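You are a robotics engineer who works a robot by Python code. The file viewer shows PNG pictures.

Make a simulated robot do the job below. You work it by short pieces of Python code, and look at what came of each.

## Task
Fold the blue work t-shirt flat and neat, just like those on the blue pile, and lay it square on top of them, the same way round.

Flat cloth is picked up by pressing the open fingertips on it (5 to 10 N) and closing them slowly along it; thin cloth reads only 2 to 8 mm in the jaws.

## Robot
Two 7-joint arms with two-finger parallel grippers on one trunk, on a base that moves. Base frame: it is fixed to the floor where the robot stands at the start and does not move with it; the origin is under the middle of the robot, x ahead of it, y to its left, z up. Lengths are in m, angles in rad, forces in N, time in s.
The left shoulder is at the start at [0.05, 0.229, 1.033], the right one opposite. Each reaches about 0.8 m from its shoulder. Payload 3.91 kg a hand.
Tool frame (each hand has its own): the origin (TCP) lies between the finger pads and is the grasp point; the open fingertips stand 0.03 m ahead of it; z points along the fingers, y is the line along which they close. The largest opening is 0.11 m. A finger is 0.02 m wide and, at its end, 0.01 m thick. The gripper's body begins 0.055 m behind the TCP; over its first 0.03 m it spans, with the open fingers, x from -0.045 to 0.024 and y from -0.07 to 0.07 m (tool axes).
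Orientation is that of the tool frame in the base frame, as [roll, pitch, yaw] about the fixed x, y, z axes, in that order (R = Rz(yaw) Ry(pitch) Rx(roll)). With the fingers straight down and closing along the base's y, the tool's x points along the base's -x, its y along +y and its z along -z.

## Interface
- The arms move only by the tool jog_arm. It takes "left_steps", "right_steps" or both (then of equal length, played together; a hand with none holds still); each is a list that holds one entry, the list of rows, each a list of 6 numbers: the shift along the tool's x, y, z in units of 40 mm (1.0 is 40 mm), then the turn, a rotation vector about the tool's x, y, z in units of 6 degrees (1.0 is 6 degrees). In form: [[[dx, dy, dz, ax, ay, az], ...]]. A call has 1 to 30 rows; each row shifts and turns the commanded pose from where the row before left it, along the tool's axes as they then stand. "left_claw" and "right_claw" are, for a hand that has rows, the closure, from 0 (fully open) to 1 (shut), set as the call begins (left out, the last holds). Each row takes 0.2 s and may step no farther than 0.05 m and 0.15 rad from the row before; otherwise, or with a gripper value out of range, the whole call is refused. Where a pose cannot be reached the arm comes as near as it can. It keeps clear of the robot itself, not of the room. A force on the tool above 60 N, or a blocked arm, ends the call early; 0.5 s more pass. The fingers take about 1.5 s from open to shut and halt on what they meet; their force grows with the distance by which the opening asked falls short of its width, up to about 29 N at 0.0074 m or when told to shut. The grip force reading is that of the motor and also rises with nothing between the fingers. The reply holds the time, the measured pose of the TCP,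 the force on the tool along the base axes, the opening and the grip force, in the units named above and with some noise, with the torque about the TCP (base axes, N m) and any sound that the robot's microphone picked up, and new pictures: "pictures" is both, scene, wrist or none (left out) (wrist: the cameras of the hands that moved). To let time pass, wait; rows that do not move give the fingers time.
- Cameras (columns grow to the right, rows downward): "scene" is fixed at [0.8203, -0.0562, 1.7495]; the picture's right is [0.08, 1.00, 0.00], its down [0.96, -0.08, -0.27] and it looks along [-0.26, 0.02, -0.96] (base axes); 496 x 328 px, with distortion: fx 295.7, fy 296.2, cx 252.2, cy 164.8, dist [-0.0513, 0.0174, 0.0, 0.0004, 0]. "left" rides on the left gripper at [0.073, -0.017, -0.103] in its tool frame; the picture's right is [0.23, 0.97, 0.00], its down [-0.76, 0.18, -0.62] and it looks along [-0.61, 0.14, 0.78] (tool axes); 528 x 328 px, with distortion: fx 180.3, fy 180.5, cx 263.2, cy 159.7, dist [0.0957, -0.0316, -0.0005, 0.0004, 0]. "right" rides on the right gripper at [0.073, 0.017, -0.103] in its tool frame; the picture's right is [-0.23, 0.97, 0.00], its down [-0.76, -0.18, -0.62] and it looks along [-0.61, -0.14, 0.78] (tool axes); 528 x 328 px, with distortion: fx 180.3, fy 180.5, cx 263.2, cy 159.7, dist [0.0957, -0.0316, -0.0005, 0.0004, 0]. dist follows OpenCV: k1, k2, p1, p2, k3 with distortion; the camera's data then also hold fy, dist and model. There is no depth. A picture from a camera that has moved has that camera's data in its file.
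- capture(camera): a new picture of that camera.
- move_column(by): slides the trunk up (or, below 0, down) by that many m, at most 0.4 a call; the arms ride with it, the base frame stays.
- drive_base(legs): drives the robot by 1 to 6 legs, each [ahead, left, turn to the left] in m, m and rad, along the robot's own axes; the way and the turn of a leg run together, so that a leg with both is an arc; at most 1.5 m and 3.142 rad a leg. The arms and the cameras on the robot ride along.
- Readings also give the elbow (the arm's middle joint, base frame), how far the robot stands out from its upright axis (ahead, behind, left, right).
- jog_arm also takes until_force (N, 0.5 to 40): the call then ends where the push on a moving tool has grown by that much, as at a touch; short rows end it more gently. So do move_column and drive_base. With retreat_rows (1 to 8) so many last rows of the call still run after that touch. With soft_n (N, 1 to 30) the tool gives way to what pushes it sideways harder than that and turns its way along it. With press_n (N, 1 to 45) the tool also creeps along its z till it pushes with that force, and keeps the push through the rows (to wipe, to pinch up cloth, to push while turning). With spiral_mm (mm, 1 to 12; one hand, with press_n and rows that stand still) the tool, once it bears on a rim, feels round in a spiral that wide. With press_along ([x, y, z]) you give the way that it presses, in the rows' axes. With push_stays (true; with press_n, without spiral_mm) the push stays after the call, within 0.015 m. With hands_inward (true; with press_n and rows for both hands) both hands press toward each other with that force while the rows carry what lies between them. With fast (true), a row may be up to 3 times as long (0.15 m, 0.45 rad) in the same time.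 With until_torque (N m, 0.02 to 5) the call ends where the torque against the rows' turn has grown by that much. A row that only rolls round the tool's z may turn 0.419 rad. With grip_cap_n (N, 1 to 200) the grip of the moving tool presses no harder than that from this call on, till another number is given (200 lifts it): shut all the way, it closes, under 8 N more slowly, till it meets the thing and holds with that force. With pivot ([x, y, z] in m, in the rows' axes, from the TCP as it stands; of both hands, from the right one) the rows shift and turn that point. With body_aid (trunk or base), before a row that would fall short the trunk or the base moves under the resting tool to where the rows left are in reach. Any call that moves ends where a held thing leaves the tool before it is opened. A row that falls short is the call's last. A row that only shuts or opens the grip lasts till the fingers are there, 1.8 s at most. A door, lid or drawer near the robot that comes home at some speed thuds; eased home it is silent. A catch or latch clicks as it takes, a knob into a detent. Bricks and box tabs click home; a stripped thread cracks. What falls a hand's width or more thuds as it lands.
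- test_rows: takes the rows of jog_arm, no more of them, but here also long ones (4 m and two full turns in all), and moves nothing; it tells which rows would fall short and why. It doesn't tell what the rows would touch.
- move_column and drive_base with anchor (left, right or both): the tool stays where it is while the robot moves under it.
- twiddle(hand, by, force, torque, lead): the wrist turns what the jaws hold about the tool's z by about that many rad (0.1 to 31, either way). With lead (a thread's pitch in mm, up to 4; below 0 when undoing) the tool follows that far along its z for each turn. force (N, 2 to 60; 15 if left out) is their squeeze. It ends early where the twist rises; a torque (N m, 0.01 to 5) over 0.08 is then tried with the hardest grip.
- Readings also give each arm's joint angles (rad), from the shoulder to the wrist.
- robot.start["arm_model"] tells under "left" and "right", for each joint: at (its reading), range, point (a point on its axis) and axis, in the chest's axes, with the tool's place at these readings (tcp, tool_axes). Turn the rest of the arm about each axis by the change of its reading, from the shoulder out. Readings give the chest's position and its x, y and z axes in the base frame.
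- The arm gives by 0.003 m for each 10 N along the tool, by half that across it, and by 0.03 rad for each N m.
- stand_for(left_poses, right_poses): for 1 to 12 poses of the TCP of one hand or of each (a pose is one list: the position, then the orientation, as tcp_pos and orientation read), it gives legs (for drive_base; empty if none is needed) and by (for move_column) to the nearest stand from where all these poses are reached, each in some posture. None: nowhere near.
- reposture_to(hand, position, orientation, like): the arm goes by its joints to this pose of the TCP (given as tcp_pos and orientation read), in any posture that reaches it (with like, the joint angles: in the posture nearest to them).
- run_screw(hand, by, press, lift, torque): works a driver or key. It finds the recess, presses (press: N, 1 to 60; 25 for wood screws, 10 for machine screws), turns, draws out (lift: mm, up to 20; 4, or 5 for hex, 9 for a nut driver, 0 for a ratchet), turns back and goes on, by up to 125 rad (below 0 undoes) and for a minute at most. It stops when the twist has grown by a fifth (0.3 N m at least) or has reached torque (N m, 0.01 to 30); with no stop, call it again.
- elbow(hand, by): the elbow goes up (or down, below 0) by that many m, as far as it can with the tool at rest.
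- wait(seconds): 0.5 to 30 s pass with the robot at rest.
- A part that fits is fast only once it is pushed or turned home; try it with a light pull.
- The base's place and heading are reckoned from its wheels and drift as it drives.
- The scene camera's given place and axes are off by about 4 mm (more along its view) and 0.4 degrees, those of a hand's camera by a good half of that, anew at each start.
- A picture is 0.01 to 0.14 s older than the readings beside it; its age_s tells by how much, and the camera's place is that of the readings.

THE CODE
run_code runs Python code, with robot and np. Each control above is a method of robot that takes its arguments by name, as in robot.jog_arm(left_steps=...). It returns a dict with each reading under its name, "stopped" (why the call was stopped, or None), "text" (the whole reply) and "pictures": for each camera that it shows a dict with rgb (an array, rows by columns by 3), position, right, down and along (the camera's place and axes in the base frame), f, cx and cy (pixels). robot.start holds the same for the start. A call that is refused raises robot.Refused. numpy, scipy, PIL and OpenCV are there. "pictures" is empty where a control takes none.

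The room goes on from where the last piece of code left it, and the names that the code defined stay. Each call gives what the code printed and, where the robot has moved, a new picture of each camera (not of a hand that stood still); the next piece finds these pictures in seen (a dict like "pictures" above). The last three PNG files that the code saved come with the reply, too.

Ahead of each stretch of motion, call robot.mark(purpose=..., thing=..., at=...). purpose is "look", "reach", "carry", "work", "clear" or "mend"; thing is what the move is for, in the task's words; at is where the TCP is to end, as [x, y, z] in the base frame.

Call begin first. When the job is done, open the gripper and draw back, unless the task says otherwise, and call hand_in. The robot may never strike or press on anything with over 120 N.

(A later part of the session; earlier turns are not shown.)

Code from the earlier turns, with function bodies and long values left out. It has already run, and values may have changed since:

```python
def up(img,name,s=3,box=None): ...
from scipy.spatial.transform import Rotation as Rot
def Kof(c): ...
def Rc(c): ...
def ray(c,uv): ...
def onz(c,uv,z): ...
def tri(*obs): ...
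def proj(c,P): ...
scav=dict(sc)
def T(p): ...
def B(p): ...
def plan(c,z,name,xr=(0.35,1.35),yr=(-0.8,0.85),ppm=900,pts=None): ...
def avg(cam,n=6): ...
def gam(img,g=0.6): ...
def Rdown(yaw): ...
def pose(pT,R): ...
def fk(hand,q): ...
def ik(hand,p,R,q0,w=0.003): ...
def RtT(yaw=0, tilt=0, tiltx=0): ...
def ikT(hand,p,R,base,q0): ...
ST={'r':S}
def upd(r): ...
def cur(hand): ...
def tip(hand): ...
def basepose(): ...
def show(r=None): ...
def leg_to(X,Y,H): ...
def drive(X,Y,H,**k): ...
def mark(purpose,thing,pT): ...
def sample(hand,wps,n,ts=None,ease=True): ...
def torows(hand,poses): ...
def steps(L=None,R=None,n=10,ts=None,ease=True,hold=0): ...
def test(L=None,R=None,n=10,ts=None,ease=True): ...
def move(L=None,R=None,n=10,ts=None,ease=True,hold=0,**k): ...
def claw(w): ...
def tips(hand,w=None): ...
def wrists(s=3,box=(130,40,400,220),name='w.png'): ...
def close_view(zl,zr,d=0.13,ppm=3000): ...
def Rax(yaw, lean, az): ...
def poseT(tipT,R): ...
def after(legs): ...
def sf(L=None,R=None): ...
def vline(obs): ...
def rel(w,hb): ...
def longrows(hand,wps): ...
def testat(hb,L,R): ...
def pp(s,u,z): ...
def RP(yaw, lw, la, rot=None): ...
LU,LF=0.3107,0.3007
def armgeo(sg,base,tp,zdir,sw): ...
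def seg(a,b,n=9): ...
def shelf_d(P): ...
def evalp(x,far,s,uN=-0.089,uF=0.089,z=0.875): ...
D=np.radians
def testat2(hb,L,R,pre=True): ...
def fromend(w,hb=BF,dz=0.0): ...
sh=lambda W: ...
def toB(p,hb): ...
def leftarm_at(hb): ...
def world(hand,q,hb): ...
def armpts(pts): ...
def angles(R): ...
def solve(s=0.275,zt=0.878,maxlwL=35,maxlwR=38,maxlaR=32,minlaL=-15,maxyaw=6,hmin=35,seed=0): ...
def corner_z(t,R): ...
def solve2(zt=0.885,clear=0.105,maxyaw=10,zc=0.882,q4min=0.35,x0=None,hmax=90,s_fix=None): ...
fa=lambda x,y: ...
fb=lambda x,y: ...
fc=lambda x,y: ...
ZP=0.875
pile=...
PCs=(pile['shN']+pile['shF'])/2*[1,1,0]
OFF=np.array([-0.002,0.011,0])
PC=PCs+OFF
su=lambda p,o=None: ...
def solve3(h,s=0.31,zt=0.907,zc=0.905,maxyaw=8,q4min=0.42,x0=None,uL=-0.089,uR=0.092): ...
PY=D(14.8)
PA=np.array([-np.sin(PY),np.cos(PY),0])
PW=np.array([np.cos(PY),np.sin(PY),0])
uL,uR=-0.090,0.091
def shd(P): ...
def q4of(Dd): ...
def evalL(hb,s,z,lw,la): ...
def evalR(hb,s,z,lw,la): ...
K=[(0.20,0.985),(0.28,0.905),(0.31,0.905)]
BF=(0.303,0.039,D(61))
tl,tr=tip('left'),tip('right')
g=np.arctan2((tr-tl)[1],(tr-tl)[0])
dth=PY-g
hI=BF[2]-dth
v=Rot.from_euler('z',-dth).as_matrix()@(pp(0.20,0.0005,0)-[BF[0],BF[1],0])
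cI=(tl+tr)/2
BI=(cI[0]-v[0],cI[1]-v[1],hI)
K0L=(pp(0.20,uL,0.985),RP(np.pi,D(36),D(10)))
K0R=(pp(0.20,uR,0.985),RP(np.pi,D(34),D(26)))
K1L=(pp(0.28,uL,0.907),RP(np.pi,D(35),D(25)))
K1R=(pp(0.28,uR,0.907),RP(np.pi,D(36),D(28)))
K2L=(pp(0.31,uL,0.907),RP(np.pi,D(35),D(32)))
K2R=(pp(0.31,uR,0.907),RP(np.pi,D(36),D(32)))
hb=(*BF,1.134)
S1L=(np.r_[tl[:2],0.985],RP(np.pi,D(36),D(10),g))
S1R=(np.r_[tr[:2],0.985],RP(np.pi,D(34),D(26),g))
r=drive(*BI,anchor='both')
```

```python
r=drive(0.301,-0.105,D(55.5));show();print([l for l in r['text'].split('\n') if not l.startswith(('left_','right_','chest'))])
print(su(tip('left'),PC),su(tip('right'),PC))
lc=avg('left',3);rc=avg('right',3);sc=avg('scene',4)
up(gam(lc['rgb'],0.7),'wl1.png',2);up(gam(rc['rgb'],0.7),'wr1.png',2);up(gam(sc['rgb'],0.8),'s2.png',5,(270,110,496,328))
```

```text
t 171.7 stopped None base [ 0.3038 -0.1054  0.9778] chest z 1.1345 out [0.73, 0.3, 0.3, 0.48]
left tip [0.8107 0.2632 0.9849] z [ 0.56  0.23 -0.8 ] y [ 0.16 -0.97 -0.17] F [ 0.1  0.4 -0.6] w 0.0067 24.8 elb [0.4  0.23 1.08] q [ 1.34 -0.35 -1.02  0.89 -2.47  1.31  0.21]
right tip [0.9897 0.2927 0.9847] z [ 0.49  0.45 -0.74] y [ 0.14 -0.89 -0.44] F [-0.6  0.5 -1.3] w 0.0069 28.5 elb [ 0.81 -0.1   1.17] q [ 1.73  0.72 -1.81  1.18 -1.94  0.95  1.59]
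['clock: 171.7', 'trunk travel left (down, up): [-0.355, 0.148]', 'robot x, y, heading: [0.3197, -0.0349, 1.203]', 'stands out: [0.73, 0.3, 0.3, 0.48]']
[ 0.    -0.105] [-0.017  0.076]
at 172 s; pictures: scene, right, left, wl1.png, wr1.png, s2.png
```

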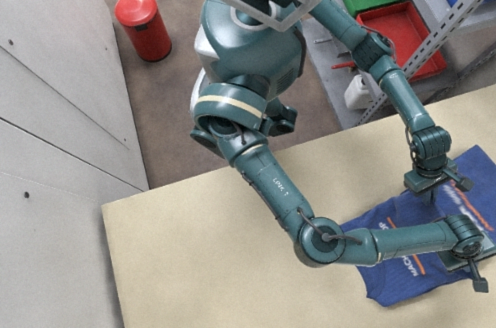

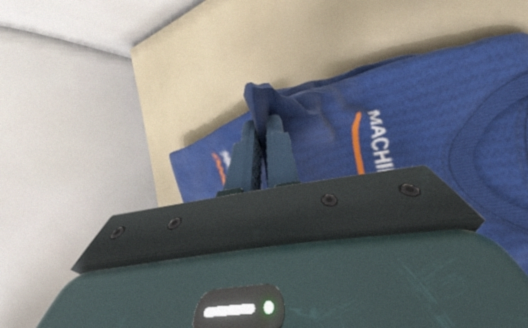

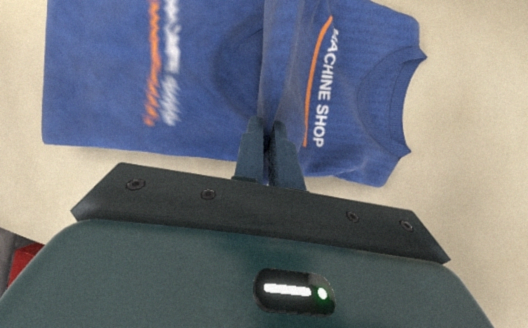

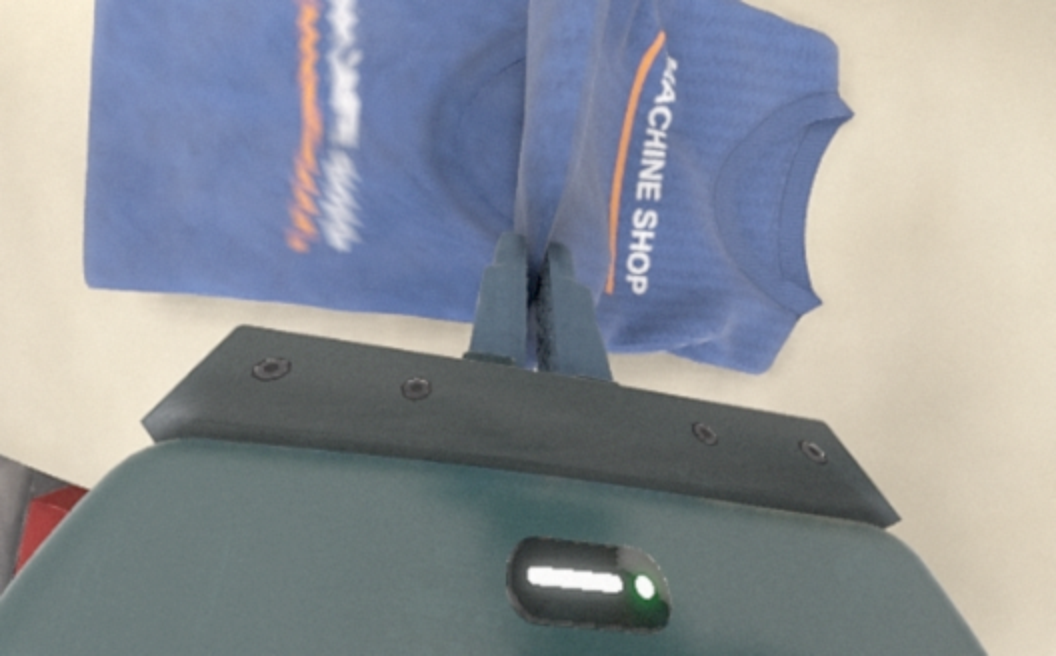

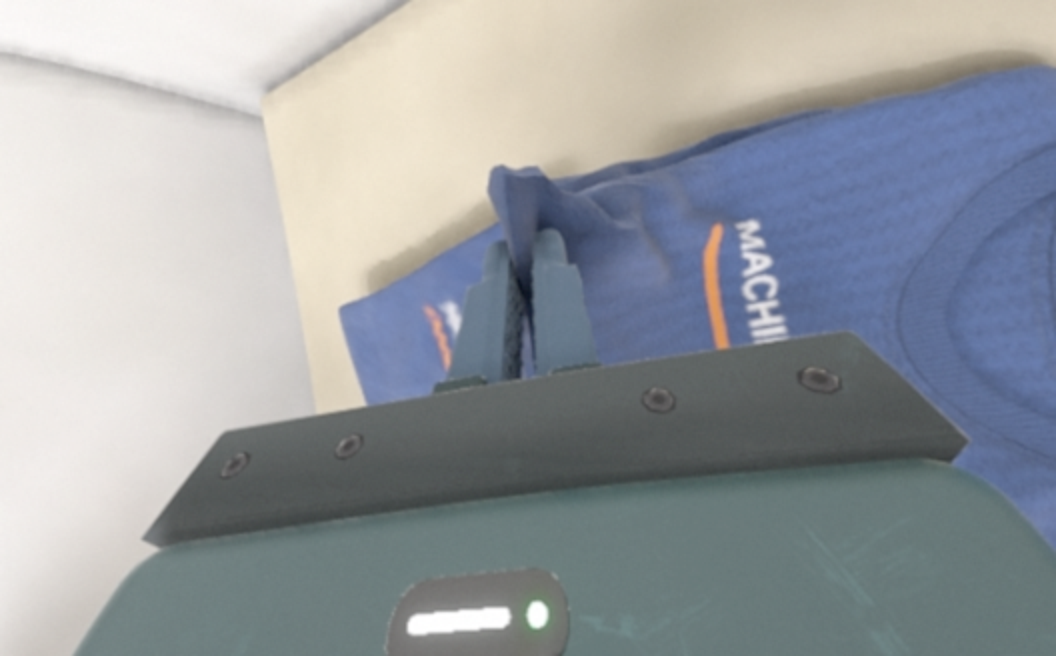

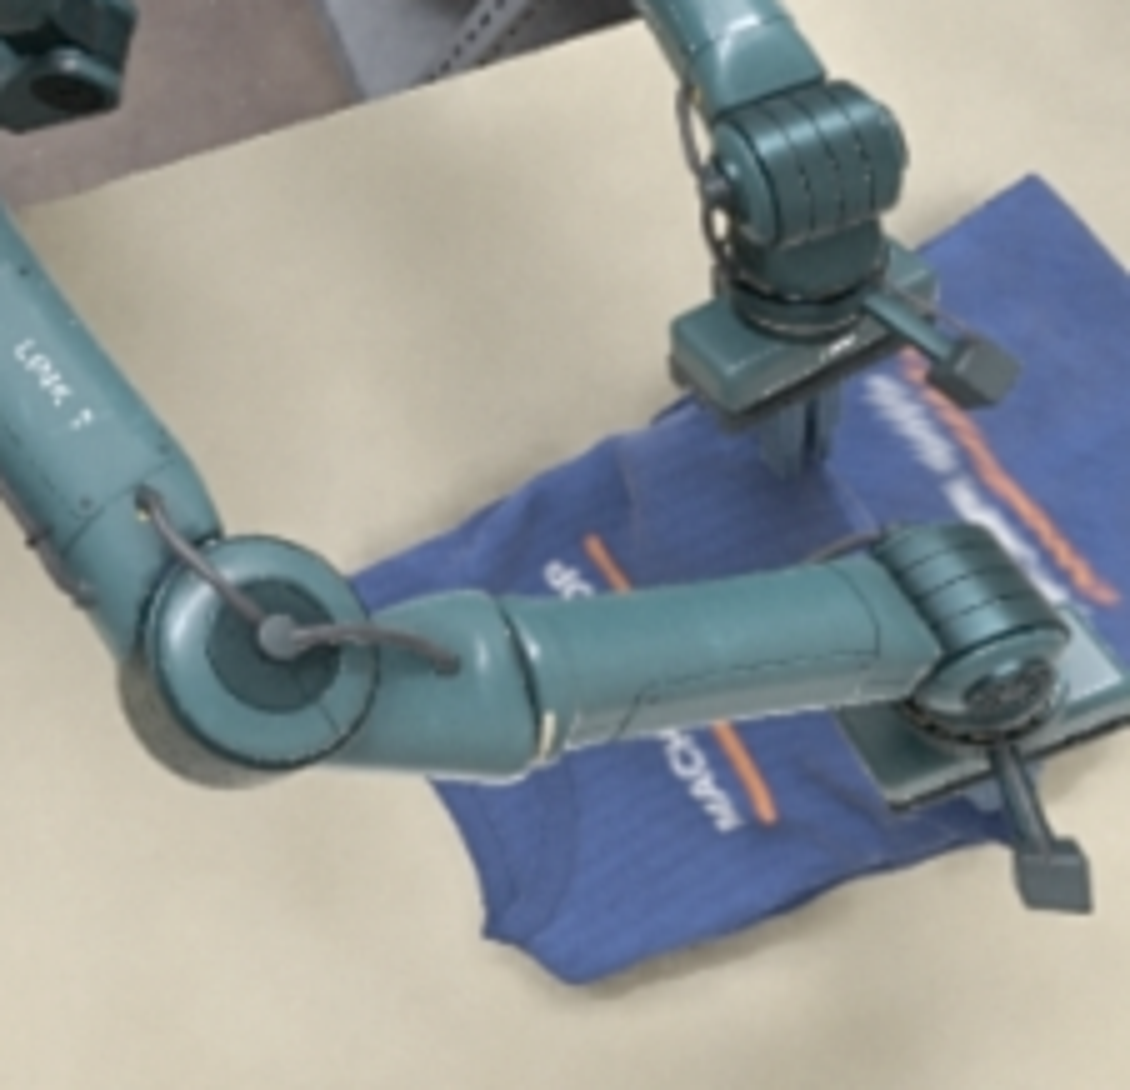

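```python
f2=lambda x,y:(x/2-0.5,y/2-0.5)
f5=lambda x,y:(270+x/5-0.5,110+y/5-0.5)
print('foldN',T(onz(lc,f2(86,286),ZP))-pile['foldN'],'barN',T(onz(lc,f2(296,248),ZP))-pile['barN'],'barF',T(onz(rc,f2(428,307),ZP))-pile['barF'],'foldF',su(T(onz(rc,f2(340,307),ZP)),PC))
print('scene foldN now',T(onz(sc,f5(1032,174),ZP))-pile['foldN'],'barF',T(onz(sc,f5(1113,600),ZP))-pile['barF'])
for k,uv in dict(neckF=f2(852,116),neckN=f2(822,303),shF=f2(835,42),shN=f2(765,372)).items(): print(k,su(T(onz(lc,uv,0.81)),PC))
for k,uv in dict(neckF=f5(486,935),shF=f5(572,982)).items(): print('scene',k,su(T(onz(sc,uv,0.81))))
for k,o in dict(barN=((sc,f5(590,538)),(lc,f2(610,292))),barF=((sc,f5(768,820)),(lc,f2(662,33)),(rc,f2(718,225))),neckF=((sc,f5(486,935)),(lc,f2(852,116)))).items():
    p,e=tri(*o);print(k,su(T(p),PC),p[2],e)
print('barF hands only',[ (su(T(p),PC),p[2],e) for p,e in [tri((lc,f2(662,33)),(rc,f2(718,225)))]])
print('left tip scene',su(T(onz(sc,f5(800,475),0.985))),su(tip('left'),PC))
print(leftarm_at(BF))
```

```text
foldN [-0.0091  0.0175  0.    ] barN [-0.0106  0.0242  0.    ] barF [-0.0118  0.0265  0.    ] foldF [0.316 0.123]
scene foldN now [ 0.0007 -0.0012  0.    ] barF [-0.0008 -0.0001  0.    ]
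neckF [-0.244  0.054]
neckN [-0.241 -0.098]
shF [-0.223  0.111]
shN [-0.202 -0.16 ]
scene neckF [-0.259  0.053]
scene shF [-0.232  0.102]
barN [-0.068 -0.1  ] 0.8076660350853553 [0.0025, 0.0025]
barF [-0.082  0.086] 0.834946251050847 [0.0123, 0.0075, 0.0123]
neckF [-0.263  0.065] 0.7835675050454816 [0.0037, 0.0037]
barF hands only [(array([-0.074,  0.076]), np.float64(0.8609742365499554), [0.0001, 0.0001])]
left tip scene [-0.019 -0.091] [ 0.    -0.105]
(array([0.127 , 0.1938, 1.1345]), array([0.3699, 0.3788, 1.0779]), array([0.6584, 0.3888, 1.1604]), np.float64(0.11077015943176483))
at 172 s; pictures: none, as the robot has not moved
```

```python
e1=T(onz(lc,f2(86,286),ZP));e2=T(onz(lc,f2(465,321),ZP));v=e1-e2;print('near edge angle',np.degrees(np.arctan2(-v[0],v[1])))
e3=T(onz(lc,f2(95,5),ZP));v=e3-e1;print('fold edge angle',np.degrees(np.arctan2(v[1],v[0])))
OFF=np.array([-0.010,0.021,0]);PC=PCs+OFF
tl,tr=tip('left'),tip('right');g=np.arctan2((tr-tl)[1],(tr-tl)[0]);b=basepose()
H2=b[2]+(D(15.2)-g)
v=Rot.from_euler('z',H2-b[2]).as_matrix()@((tl+tr)/2-[b[0],b[1],0]);c=pp(0.197,-0.002,0)
BF=(c[0]-v[0],c[1]-v[1],H2);print(BF[0],BF[1],np.degrees(H2))
print(leftarm_at(BF))
assert BF[0]<0.304
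t0=ST['r']['clock']
r=drive(BF[0]-0.001,BF[1],BF[2]-D(0.4));show();print([l for l in r['text'].split('\n') if not l.startswith(('left_','right_','chest'))])
print(su(tip('left'),PC),su(tip('right'),PC),leftarm_at(basepose()))
lc=avg('left',3);rc=avg('right',3);sc=avg('scene',4)
up(gam(lc['rgb'],0.7),'wl1.png',2);up(gam(rc['rgb'],0.7),'wr1.png',2);up(gam(sc['rgb'],0.8),'s2.png',4,(270,0,496,328))
```

```text
near edge angle 14.59740915236696
fold edge angle 16.37336505379756
0.29753600239930855 0.04748223683232594 61.85273419904077
(array([0.1192, 0.1996, 1.1345]), array([0.3594, 0.3883, 1.0779]), array([0.6477, 0.4026, 1.1604]), np.float64(0.10070533545317897))
t 173.6 stopped None base [0.2965 0.0468 1.0708] chest z 1.1346 out [0.73, 0.3, 0.3, 0.49]
left tip [0.7671 0.4621 0.9849] z [ 0.53  0.29 -0.8 ] y [ 0.25 -0.95 -0.17] F [-0.1  0.4 -0.5] w 0.0067 24.9 elb [0.36 0.39 1.08] q [ 1.34 -0.35 -1.03  0.89 -2.47  1.31  0.21]
right tip [0.9421 0.5089 0.9849] z [ 0.45  0.5  -0.74] y [ 0.23 -0.87 -0.44] F [-0.6  0.  -1.3] w 0.0069 28.7 elb [0.8  0.1  1.17] q [ 1.73  0.72 -1.81  1.18 -1.94  0.95  1.59]
['clock: 173.6', 'trunk travel left (down, up): [-0.355, 0.148]', 'robot x, y, heading: [0.2786, 0.1118, 1.296]', 'stands out: [0.73, 0.3, 0.3, 0.49]']
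[ 0.192 -0.091] [0.193 0.09 ] (array([0.1195, 0.2004, 1.1346]), array([0.3617, 0.3871, 1.078 ]), array([0.6503, 0.3992, 1.1604]), np.float64(0.10225865743655504))
at 174 s; pictures: scene, right, left, wl1.png, wr1.png, s2.png
```

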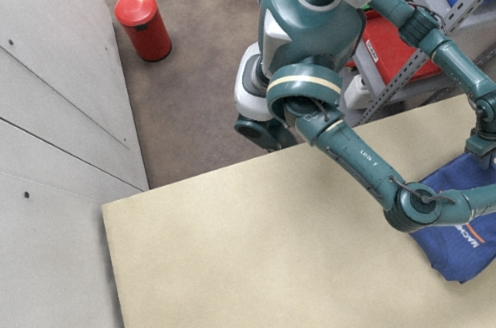

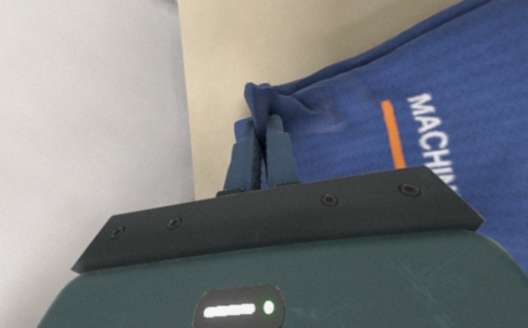

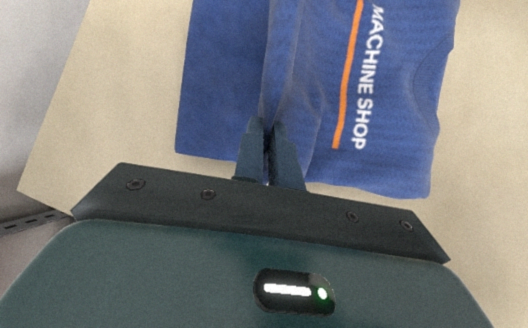

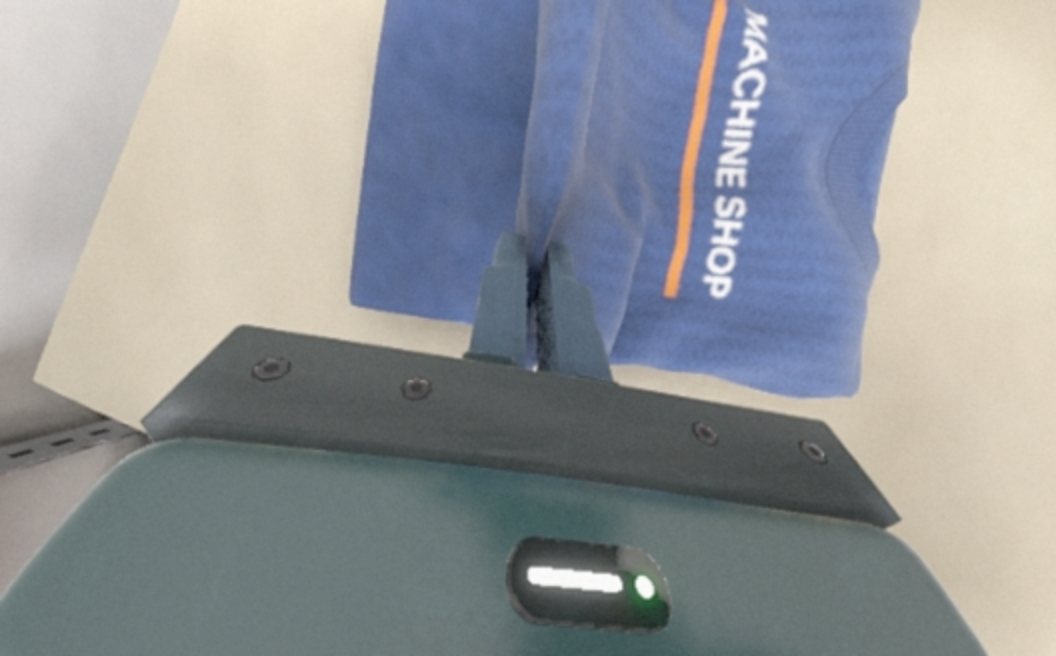

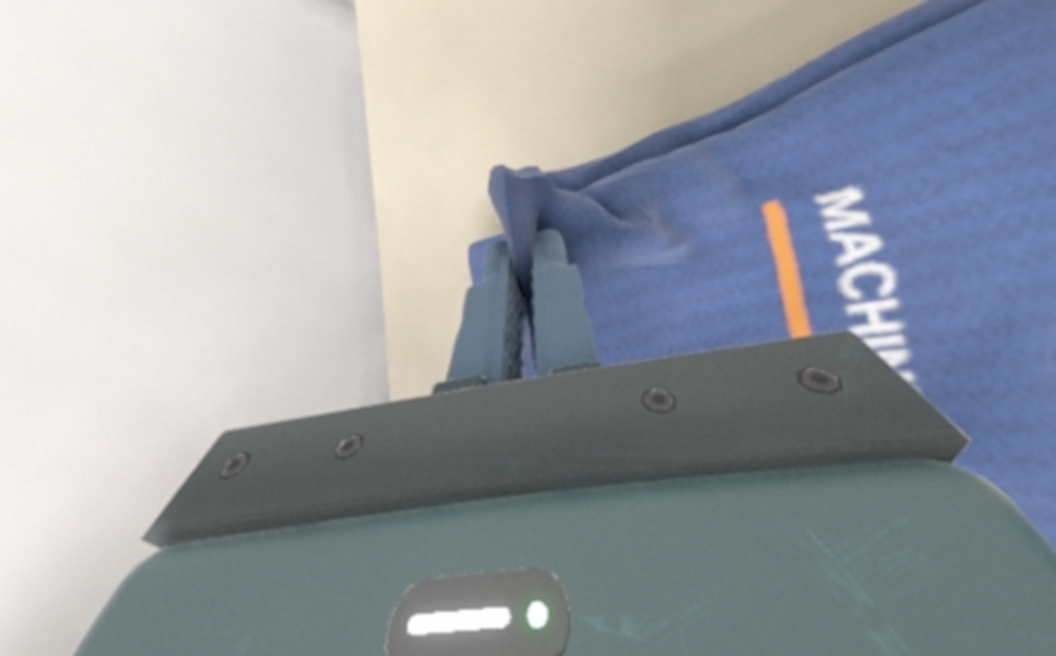

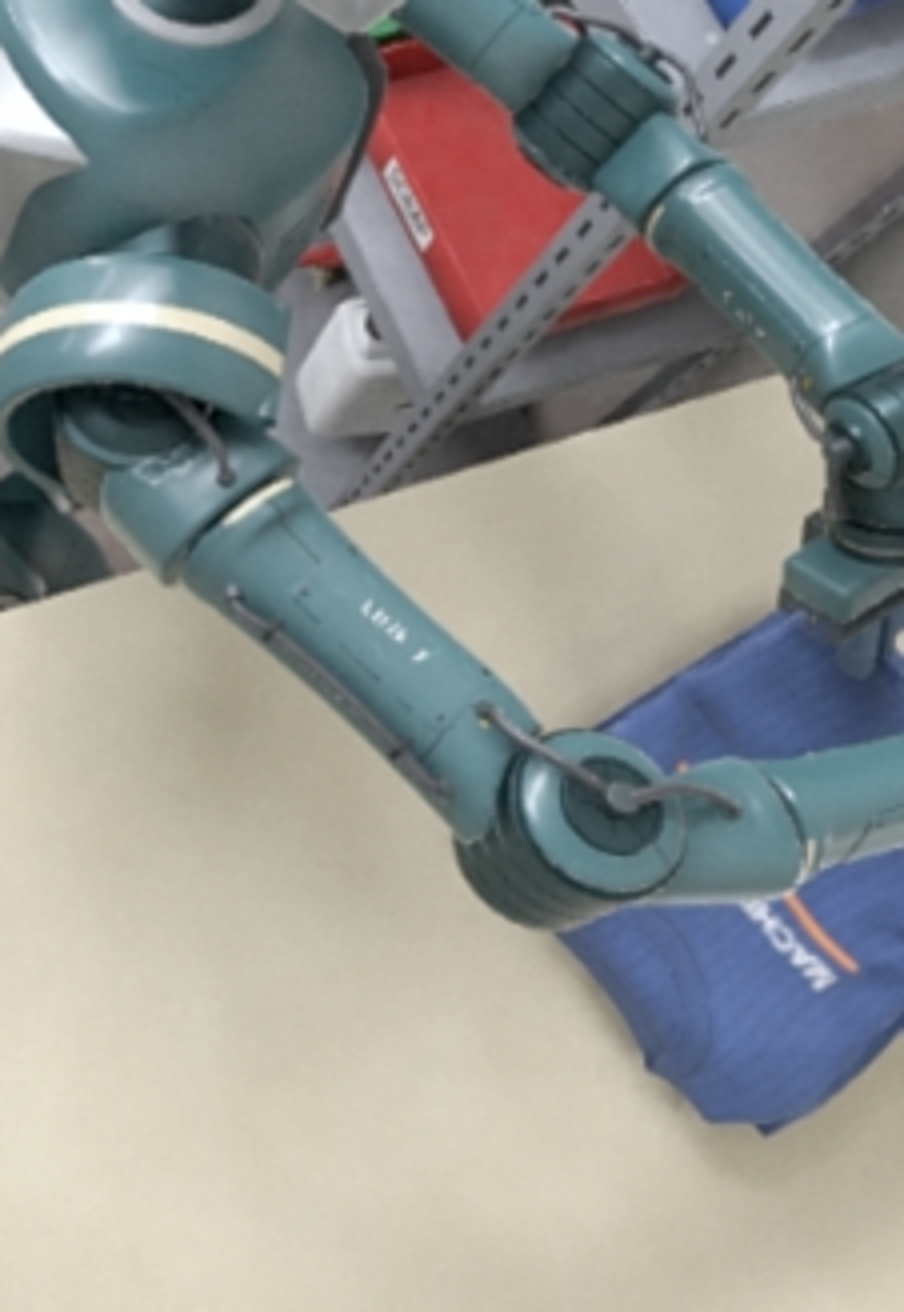

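```python
f4=lambda x,y:(270+x/4-0.5,y/4-0.5)
e1=T(onz(lc,f2(351,303),ZP));e3=T(onz(lc,f2(386,2),ZP));e2=T(onz(lc,f2(470,323),ZP))
print('foldN',su(e1,PC),e1-pile['foldN'],'edge',su(e3,PC),su(e2,PC),'foldF',su(T(onz(rc,f2(469,244),ZP)),PC))
for z in (0.885,0.895,0.905):
    print(z,'barN',su(T(onz(lc,f2(672,296),z)),PC),'barF r',su(T(onz(rc,f2(771,203),z)),PC),'barF sc',su(T(onz(sc,f4(857,970),z))),'barN sc',su(T(onz(sc,f4(682,762),z))))
for k,o in dict(M=((lc,f2(750,12)),(rc,f2(820,195)))).items():
    p,e=tri(*o);print(k,su(T(p),PC),p[2],e)
plan(lc,0.89,'pl.png',xr=(0.65,1.12),yr=(0.15,0.68),ppm=1600,pts=[pile[k]+OFF for k in pile]);
plan(sc,0.89,'ps.png',xr=(0.65,1.12),yr=(0.15,0.68),ppm=1600,pts=[pile[k] for k in pile]);
plan(rc,0.89,'pr.png',xr=(0.65,1.12),yr=(0.15,0.68),ppm=1600,pts=[pile[k]+OFF for k in pile]);
```

```text
foldN [ 0.319 -0.129] [-0.0125  0.0347  0.    ] edge [0.325 0.076] [ 0.232 -0.128] foldF [0.318 0.13 ]
0.885 barN [ 0.099 -0.084] barF r [0.111 0.098] barF sc [0.103 0.101] barN sc [ 0.096 -0.085]
0.895 barN [ 0.102 -0.085] barF r [0.111 0.097] barF sc [0.096 0.097] barN sc [ 0.09  -0.087]
0.905 barN [ 0.105 -0.086] barF r [0.111 0.096] barF sc [0.09  0.093] barN sc [ 0.083 -0.089]
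M [0.092 0.096] 0.8874369646632893 [0.0011, 0.0011]
at 174 s; pictures: pl.png, ps.png, pr.png
```

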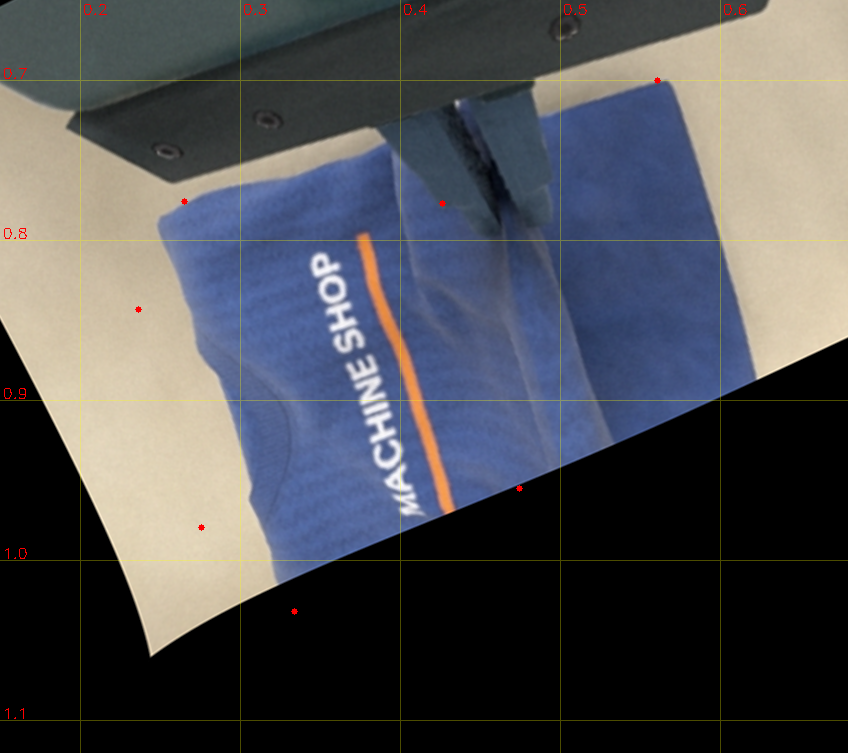

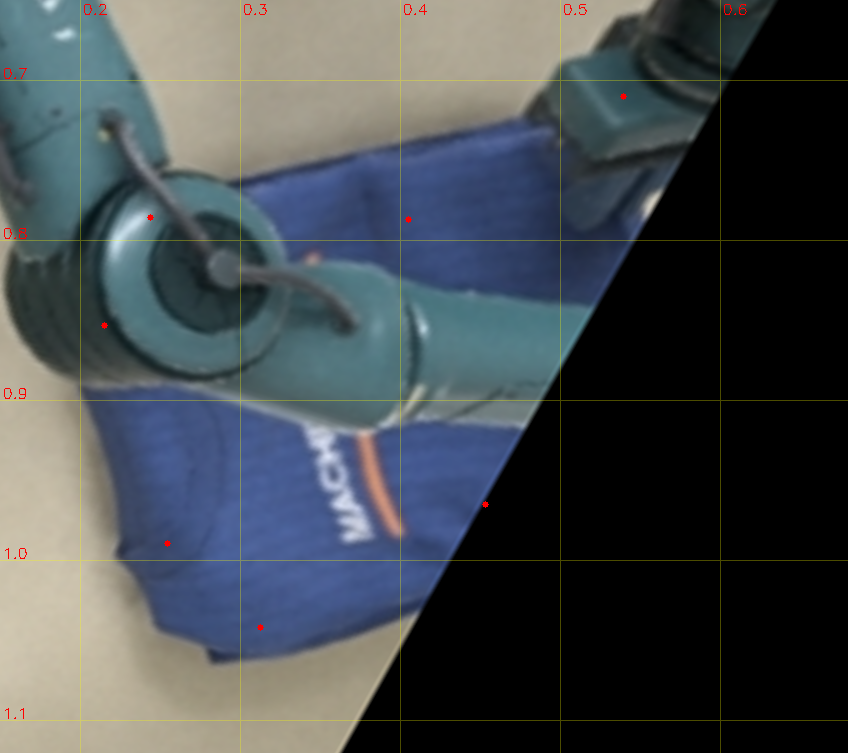

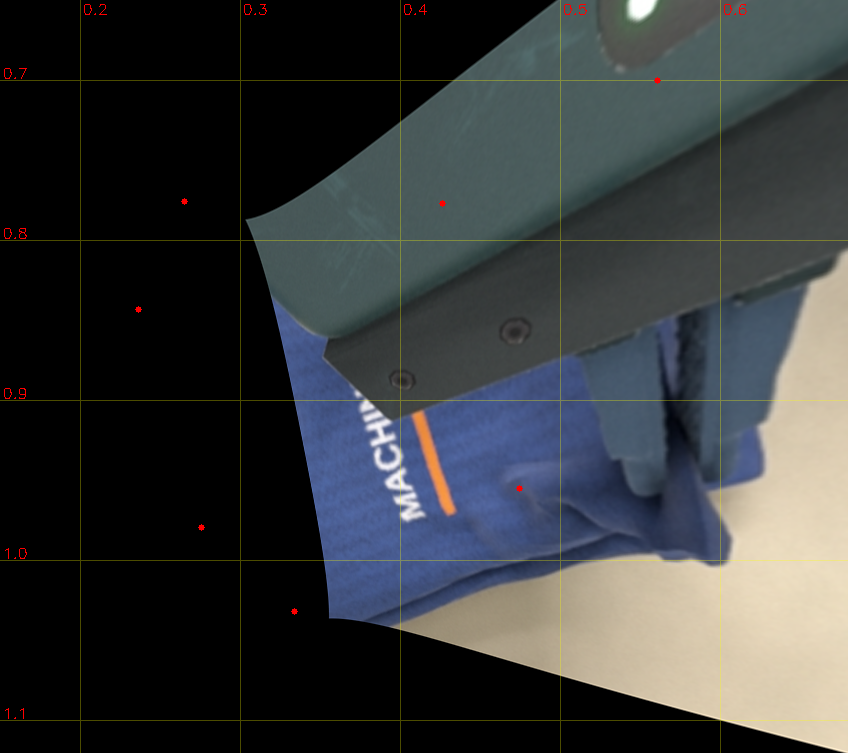

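```python
OFF=OFF+0.009*PA+0.001*PW;PC=PCs+OFF
uL,uR=-0.098,0.083
print(su(tip('left'),PC),su(tip('right'),PC))
hb=(*basepose(),1.134)
for k in ((0.235,0.955,36,20),(0.277,0.914,35,29),(0.31,0.914,35,35)): print(np.round(evalL(hb,*k),3))
for k in ((0.235,0.955,35,27),(0.277,0.914,36,28),(0.31,0.914,36,33)): print(np.round(evalR(hb,*k),3))
KaL=(pp(0.240,uL+0.002,0.955),RP(np.pi,D(36),D(21)));KaR=(pp(0.240,uR+0.002,0.955),RP(np.pi,D(35),D(27)))
K1L=(pp(0.275,uL,0.916),RP(np.pi,D(35),D(29)));K1R=(pp(0.275,uR,0.916),RP(np.pi,D(36),D(28)))
K2L=(pp(0.312,uL,0.916),RP(np.pi,D(35),D(35)));K2R=(pp(0.312,uR,0.916),RP(np.pi,D(36),D(33)))
test([KaL,K1L,K2L],[KaR,K1R,K2R],n=14)
```

```text
[ 0.183 -0.092] [0.184 0.089]
[ 0.099 -0.28   0.8    0.016]
[ 0.1   -0.288  0.723  0.004]
[ 0.096 -0.277  0.683 -0.004]
[0.876 0.007]
[0.618 0.004]
[ 0.429 -0.003]
every row is in reach
at 174 s; pictures: scene
```

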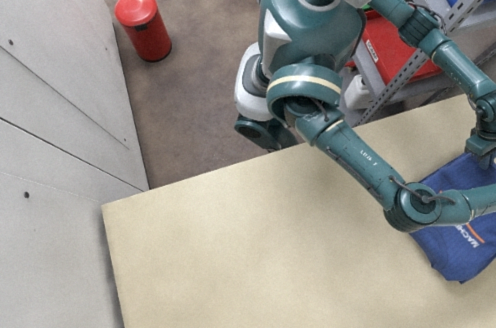

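```python
move([KaL,K1L],[KaR,K1R],n=10);show()
print(su(tip('left'),PC),su(tip('right'),PC),leftarm_at(basepose()))
lc=avg('left',3);rc=avg('right',3);sc=avg('scene',4)
up(gam(np.vstack([lc['rgb'],rc['rgb']]),0.7),'w2.png',2)
plan(sc,0.888,'ps.png',xr=(0.65,1.12),yr=(0.15,0.68),ppm=1600,pts=[pile[k] for k in pile]);
plan(lc,0.888,'pl.png',xr=(0.65,1.12),yr=(0.15,0.68),ppm=1600,pts=[pile[k]+OFF for k in pile]);
```

```text
t 176.5 stopped None base [0.2965 0.0472 1.0708] chest z 1.1352 out [0.79, 0.3, 0.3, 0.39]
left tip [0.738  0.5491 0.9152] z [ 0.45  0.53 -0.72] y [ 0.22 -0.85 -0.48] F [ 0.2  0.1 -0.7] w 0.0067 24.7 elb [0.34 0.41 1.07] q [ 1.35 -0.23 -1.41  0.85 -2.49  1.11  0.24]
right tip [0.912  0.5959 0.9162] z [ 0.47  0.52 -0.71] y [ 0.23 -0.85 -0.47] F [-0.6 -0.4 -1.1] w 0.0069 29.1 elb [0.75 0.19 1.12] q [ 1.55  0.38 -1.81  0.76 -1.98  0.8   1.62]
[ 0.275 -0.098] [0.276 0.082] (array([0.1195, 0.2008, 1.1352]), array([0.3384, 0.4118, 1.0739]), array([0.6385, 0.433 , 1.0734]), np.float64(0.07506283723563541))
at 177 s; pictures: scene, right, left, w2.png, ps.png, pl.png
```

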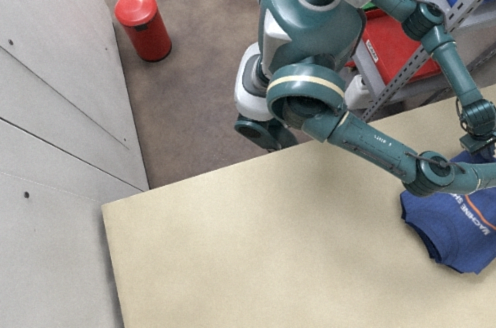

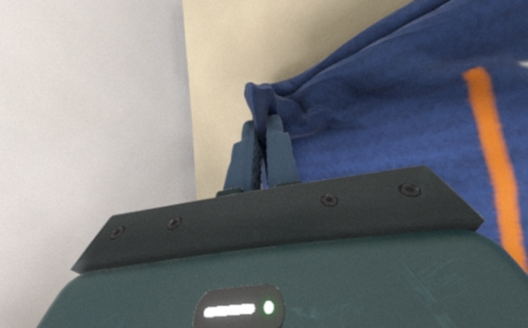

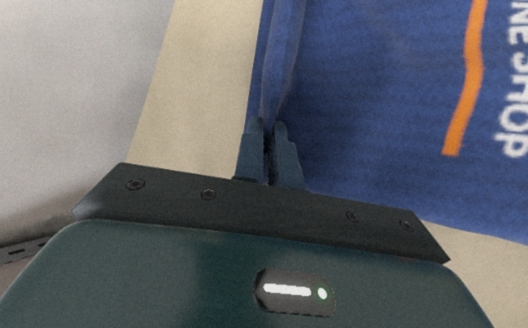

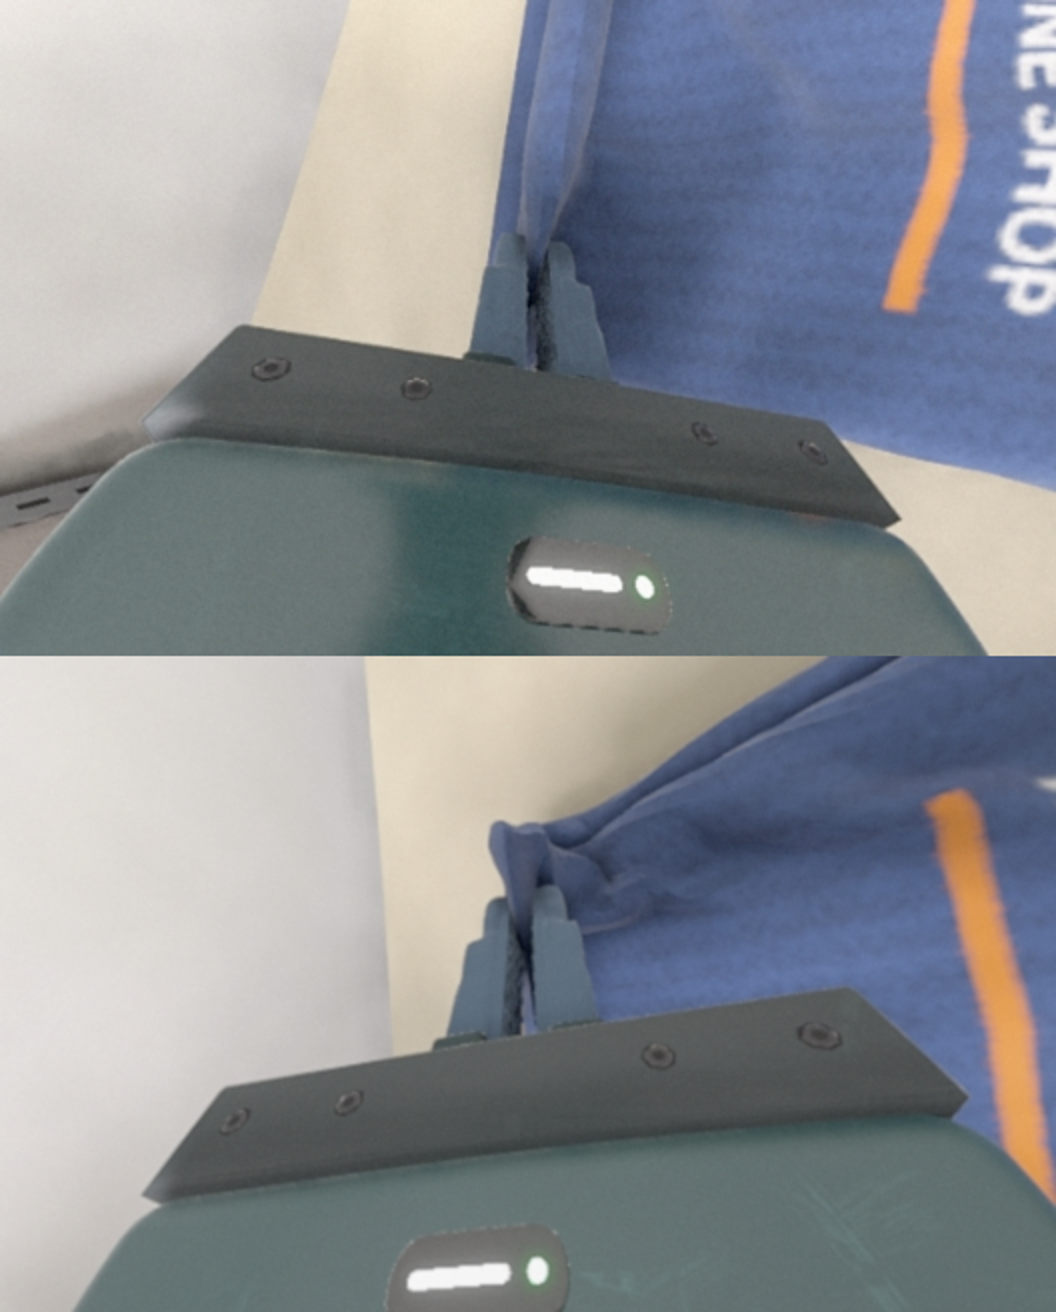

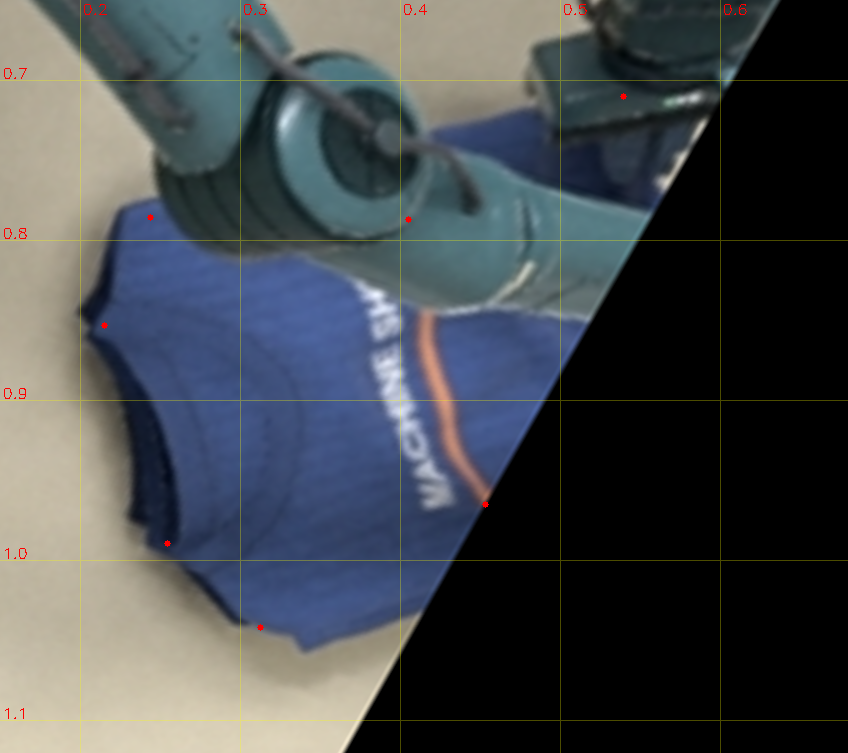

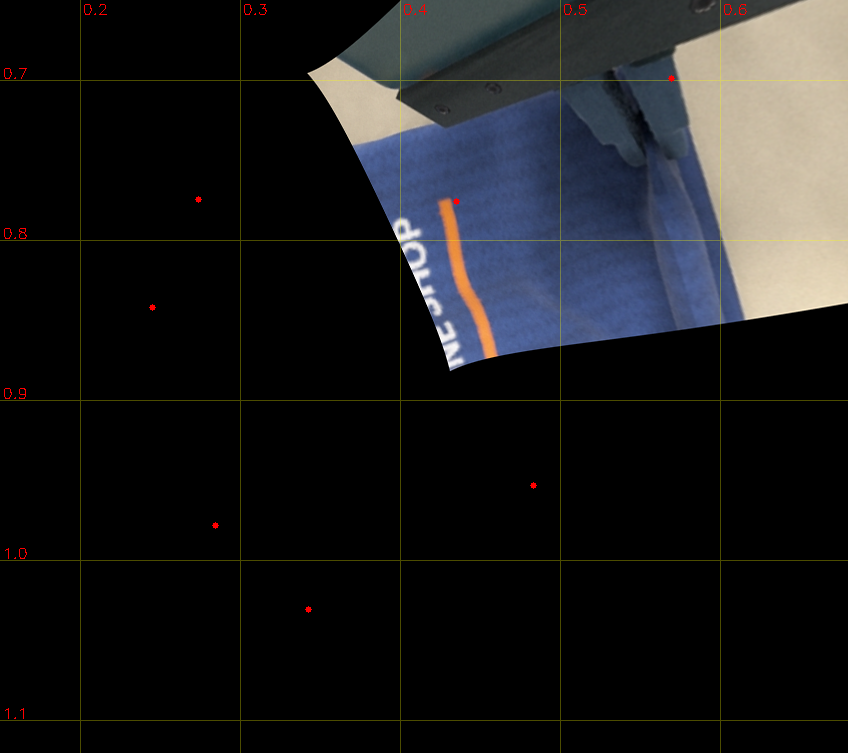

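```python
sc=avg('scene',10)
a=gam(sc['rgb'],0.6)[170:285,390:496];b=gam(scav['rgb'] if isinstance(scav,dict) else scav,0.6)[170:285,390:496]
up(np.hstack([a,b]),'c.png',8)
```

```text
at 177 s; pictures: c.png
```

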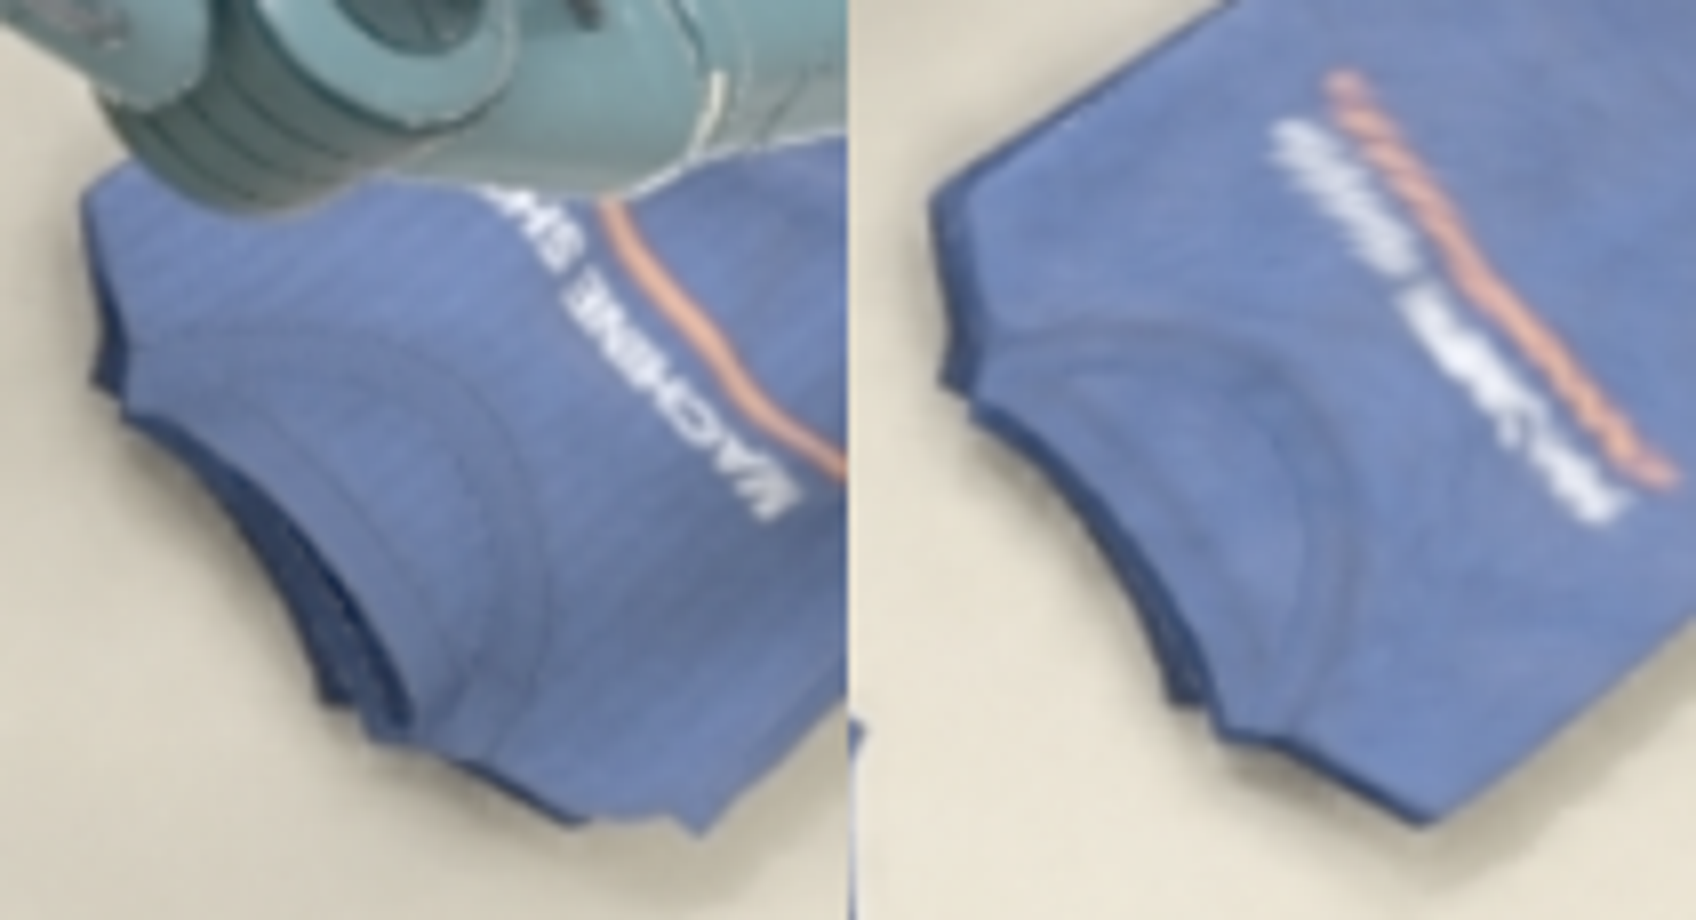

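```python
K2L=(pp(0.310,uL,0.915),RP(np.pi,D(35),D(34)));K2R=(pp(0.310,uR,0.915),RP(np.pi,D(36),D(32)))
K3L=(pp(0.316,uL,0.975),RP(np.pi,D(35),D(35)));K3R=(pp(0.316,uR,0.975),RP(np.pi,D(35),D(33)))
print(np.round(evalL(hb,0.316,0.975,35,35),3),np.round(evalR(hb,0.316,0.975,35,33),3))
st=steps([K2L,K3L],[K2R,K3R],n=9,ts=[0,0.58,1])
st={k:[[[0.]*6]+v[0]] for k,v in st.items()}
t=robot.test_rows(**st)['text'];print(t)
assert 'every row' in t
mark('clear','blue work t-shirt',K3L[0])
upd(robot.jog_arm(**st,left_claw=claw(0.034),right_claw=claw(0.034)));show()
print(leftarm_at(basepose()))
lc=avg('left',3);rc=avg('right',3);sc=avg('scene',4)
up(gam(np.vstack([lc['rgb'],rc['rgb']]),0.7),'w2.png',2)
plan(rc,0.888,'pr.png',xr=(0.65,1.12),yr=(0.2,0.73),ppm=1600,pts=[pile[k]+OFF for k in pile]+[pp(0.304,0.133,0)]);
plan(lc,0.888,'pl.png',xr=(0.65,1.12),yr=(0.2,0.73),ppm=1600,pts=[pile[k]+OFF for k in pile]+[pp(0.304,0.133,0)]);
```

```text
[ 0.089 -0.256  0.714 -0.004] [ 0.406 -0.001]
every row is in reach
t 180.2 stopped None base [0.2965 0.0472 1.0708] chest z 1.1351 out [0.83, 0.3, 0.3, 0.34]
left tip [0.7273 0.5894 0.9759] z [ 0.44  0.6  -0.67] y [ 0.21 -0.79 -0.57] F [-0.7  0.4 -0.3] w 0.0338 0.0 elb [0.33 0.43 1.11] q [ 1.49 -0.19 -1.46  0.85 -2.42  1.13  0.18]
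right tip [0.9037 0.6354 0.975 ] z [ 0.45  0.57 -0.69] y [ 0.21 -0.81 -0.54] F [ 0.2  0.5 -1. ] w 0.0339 0.0 elb [0.71 0.22 1.14] q [ 1.59  0.24 -1.71  0.5  -1.87  0.8   1.44]
(array([0.1195, 0.2008, 1.1351]), array([0.3315, 0.4256, 1.1119]), array([0.6308, 0.457 , 1.1227]), np.float64(0.05943265776215784))
at 180 s; pictures: scene, right, left, w2.png, pr.png, pl.png
```

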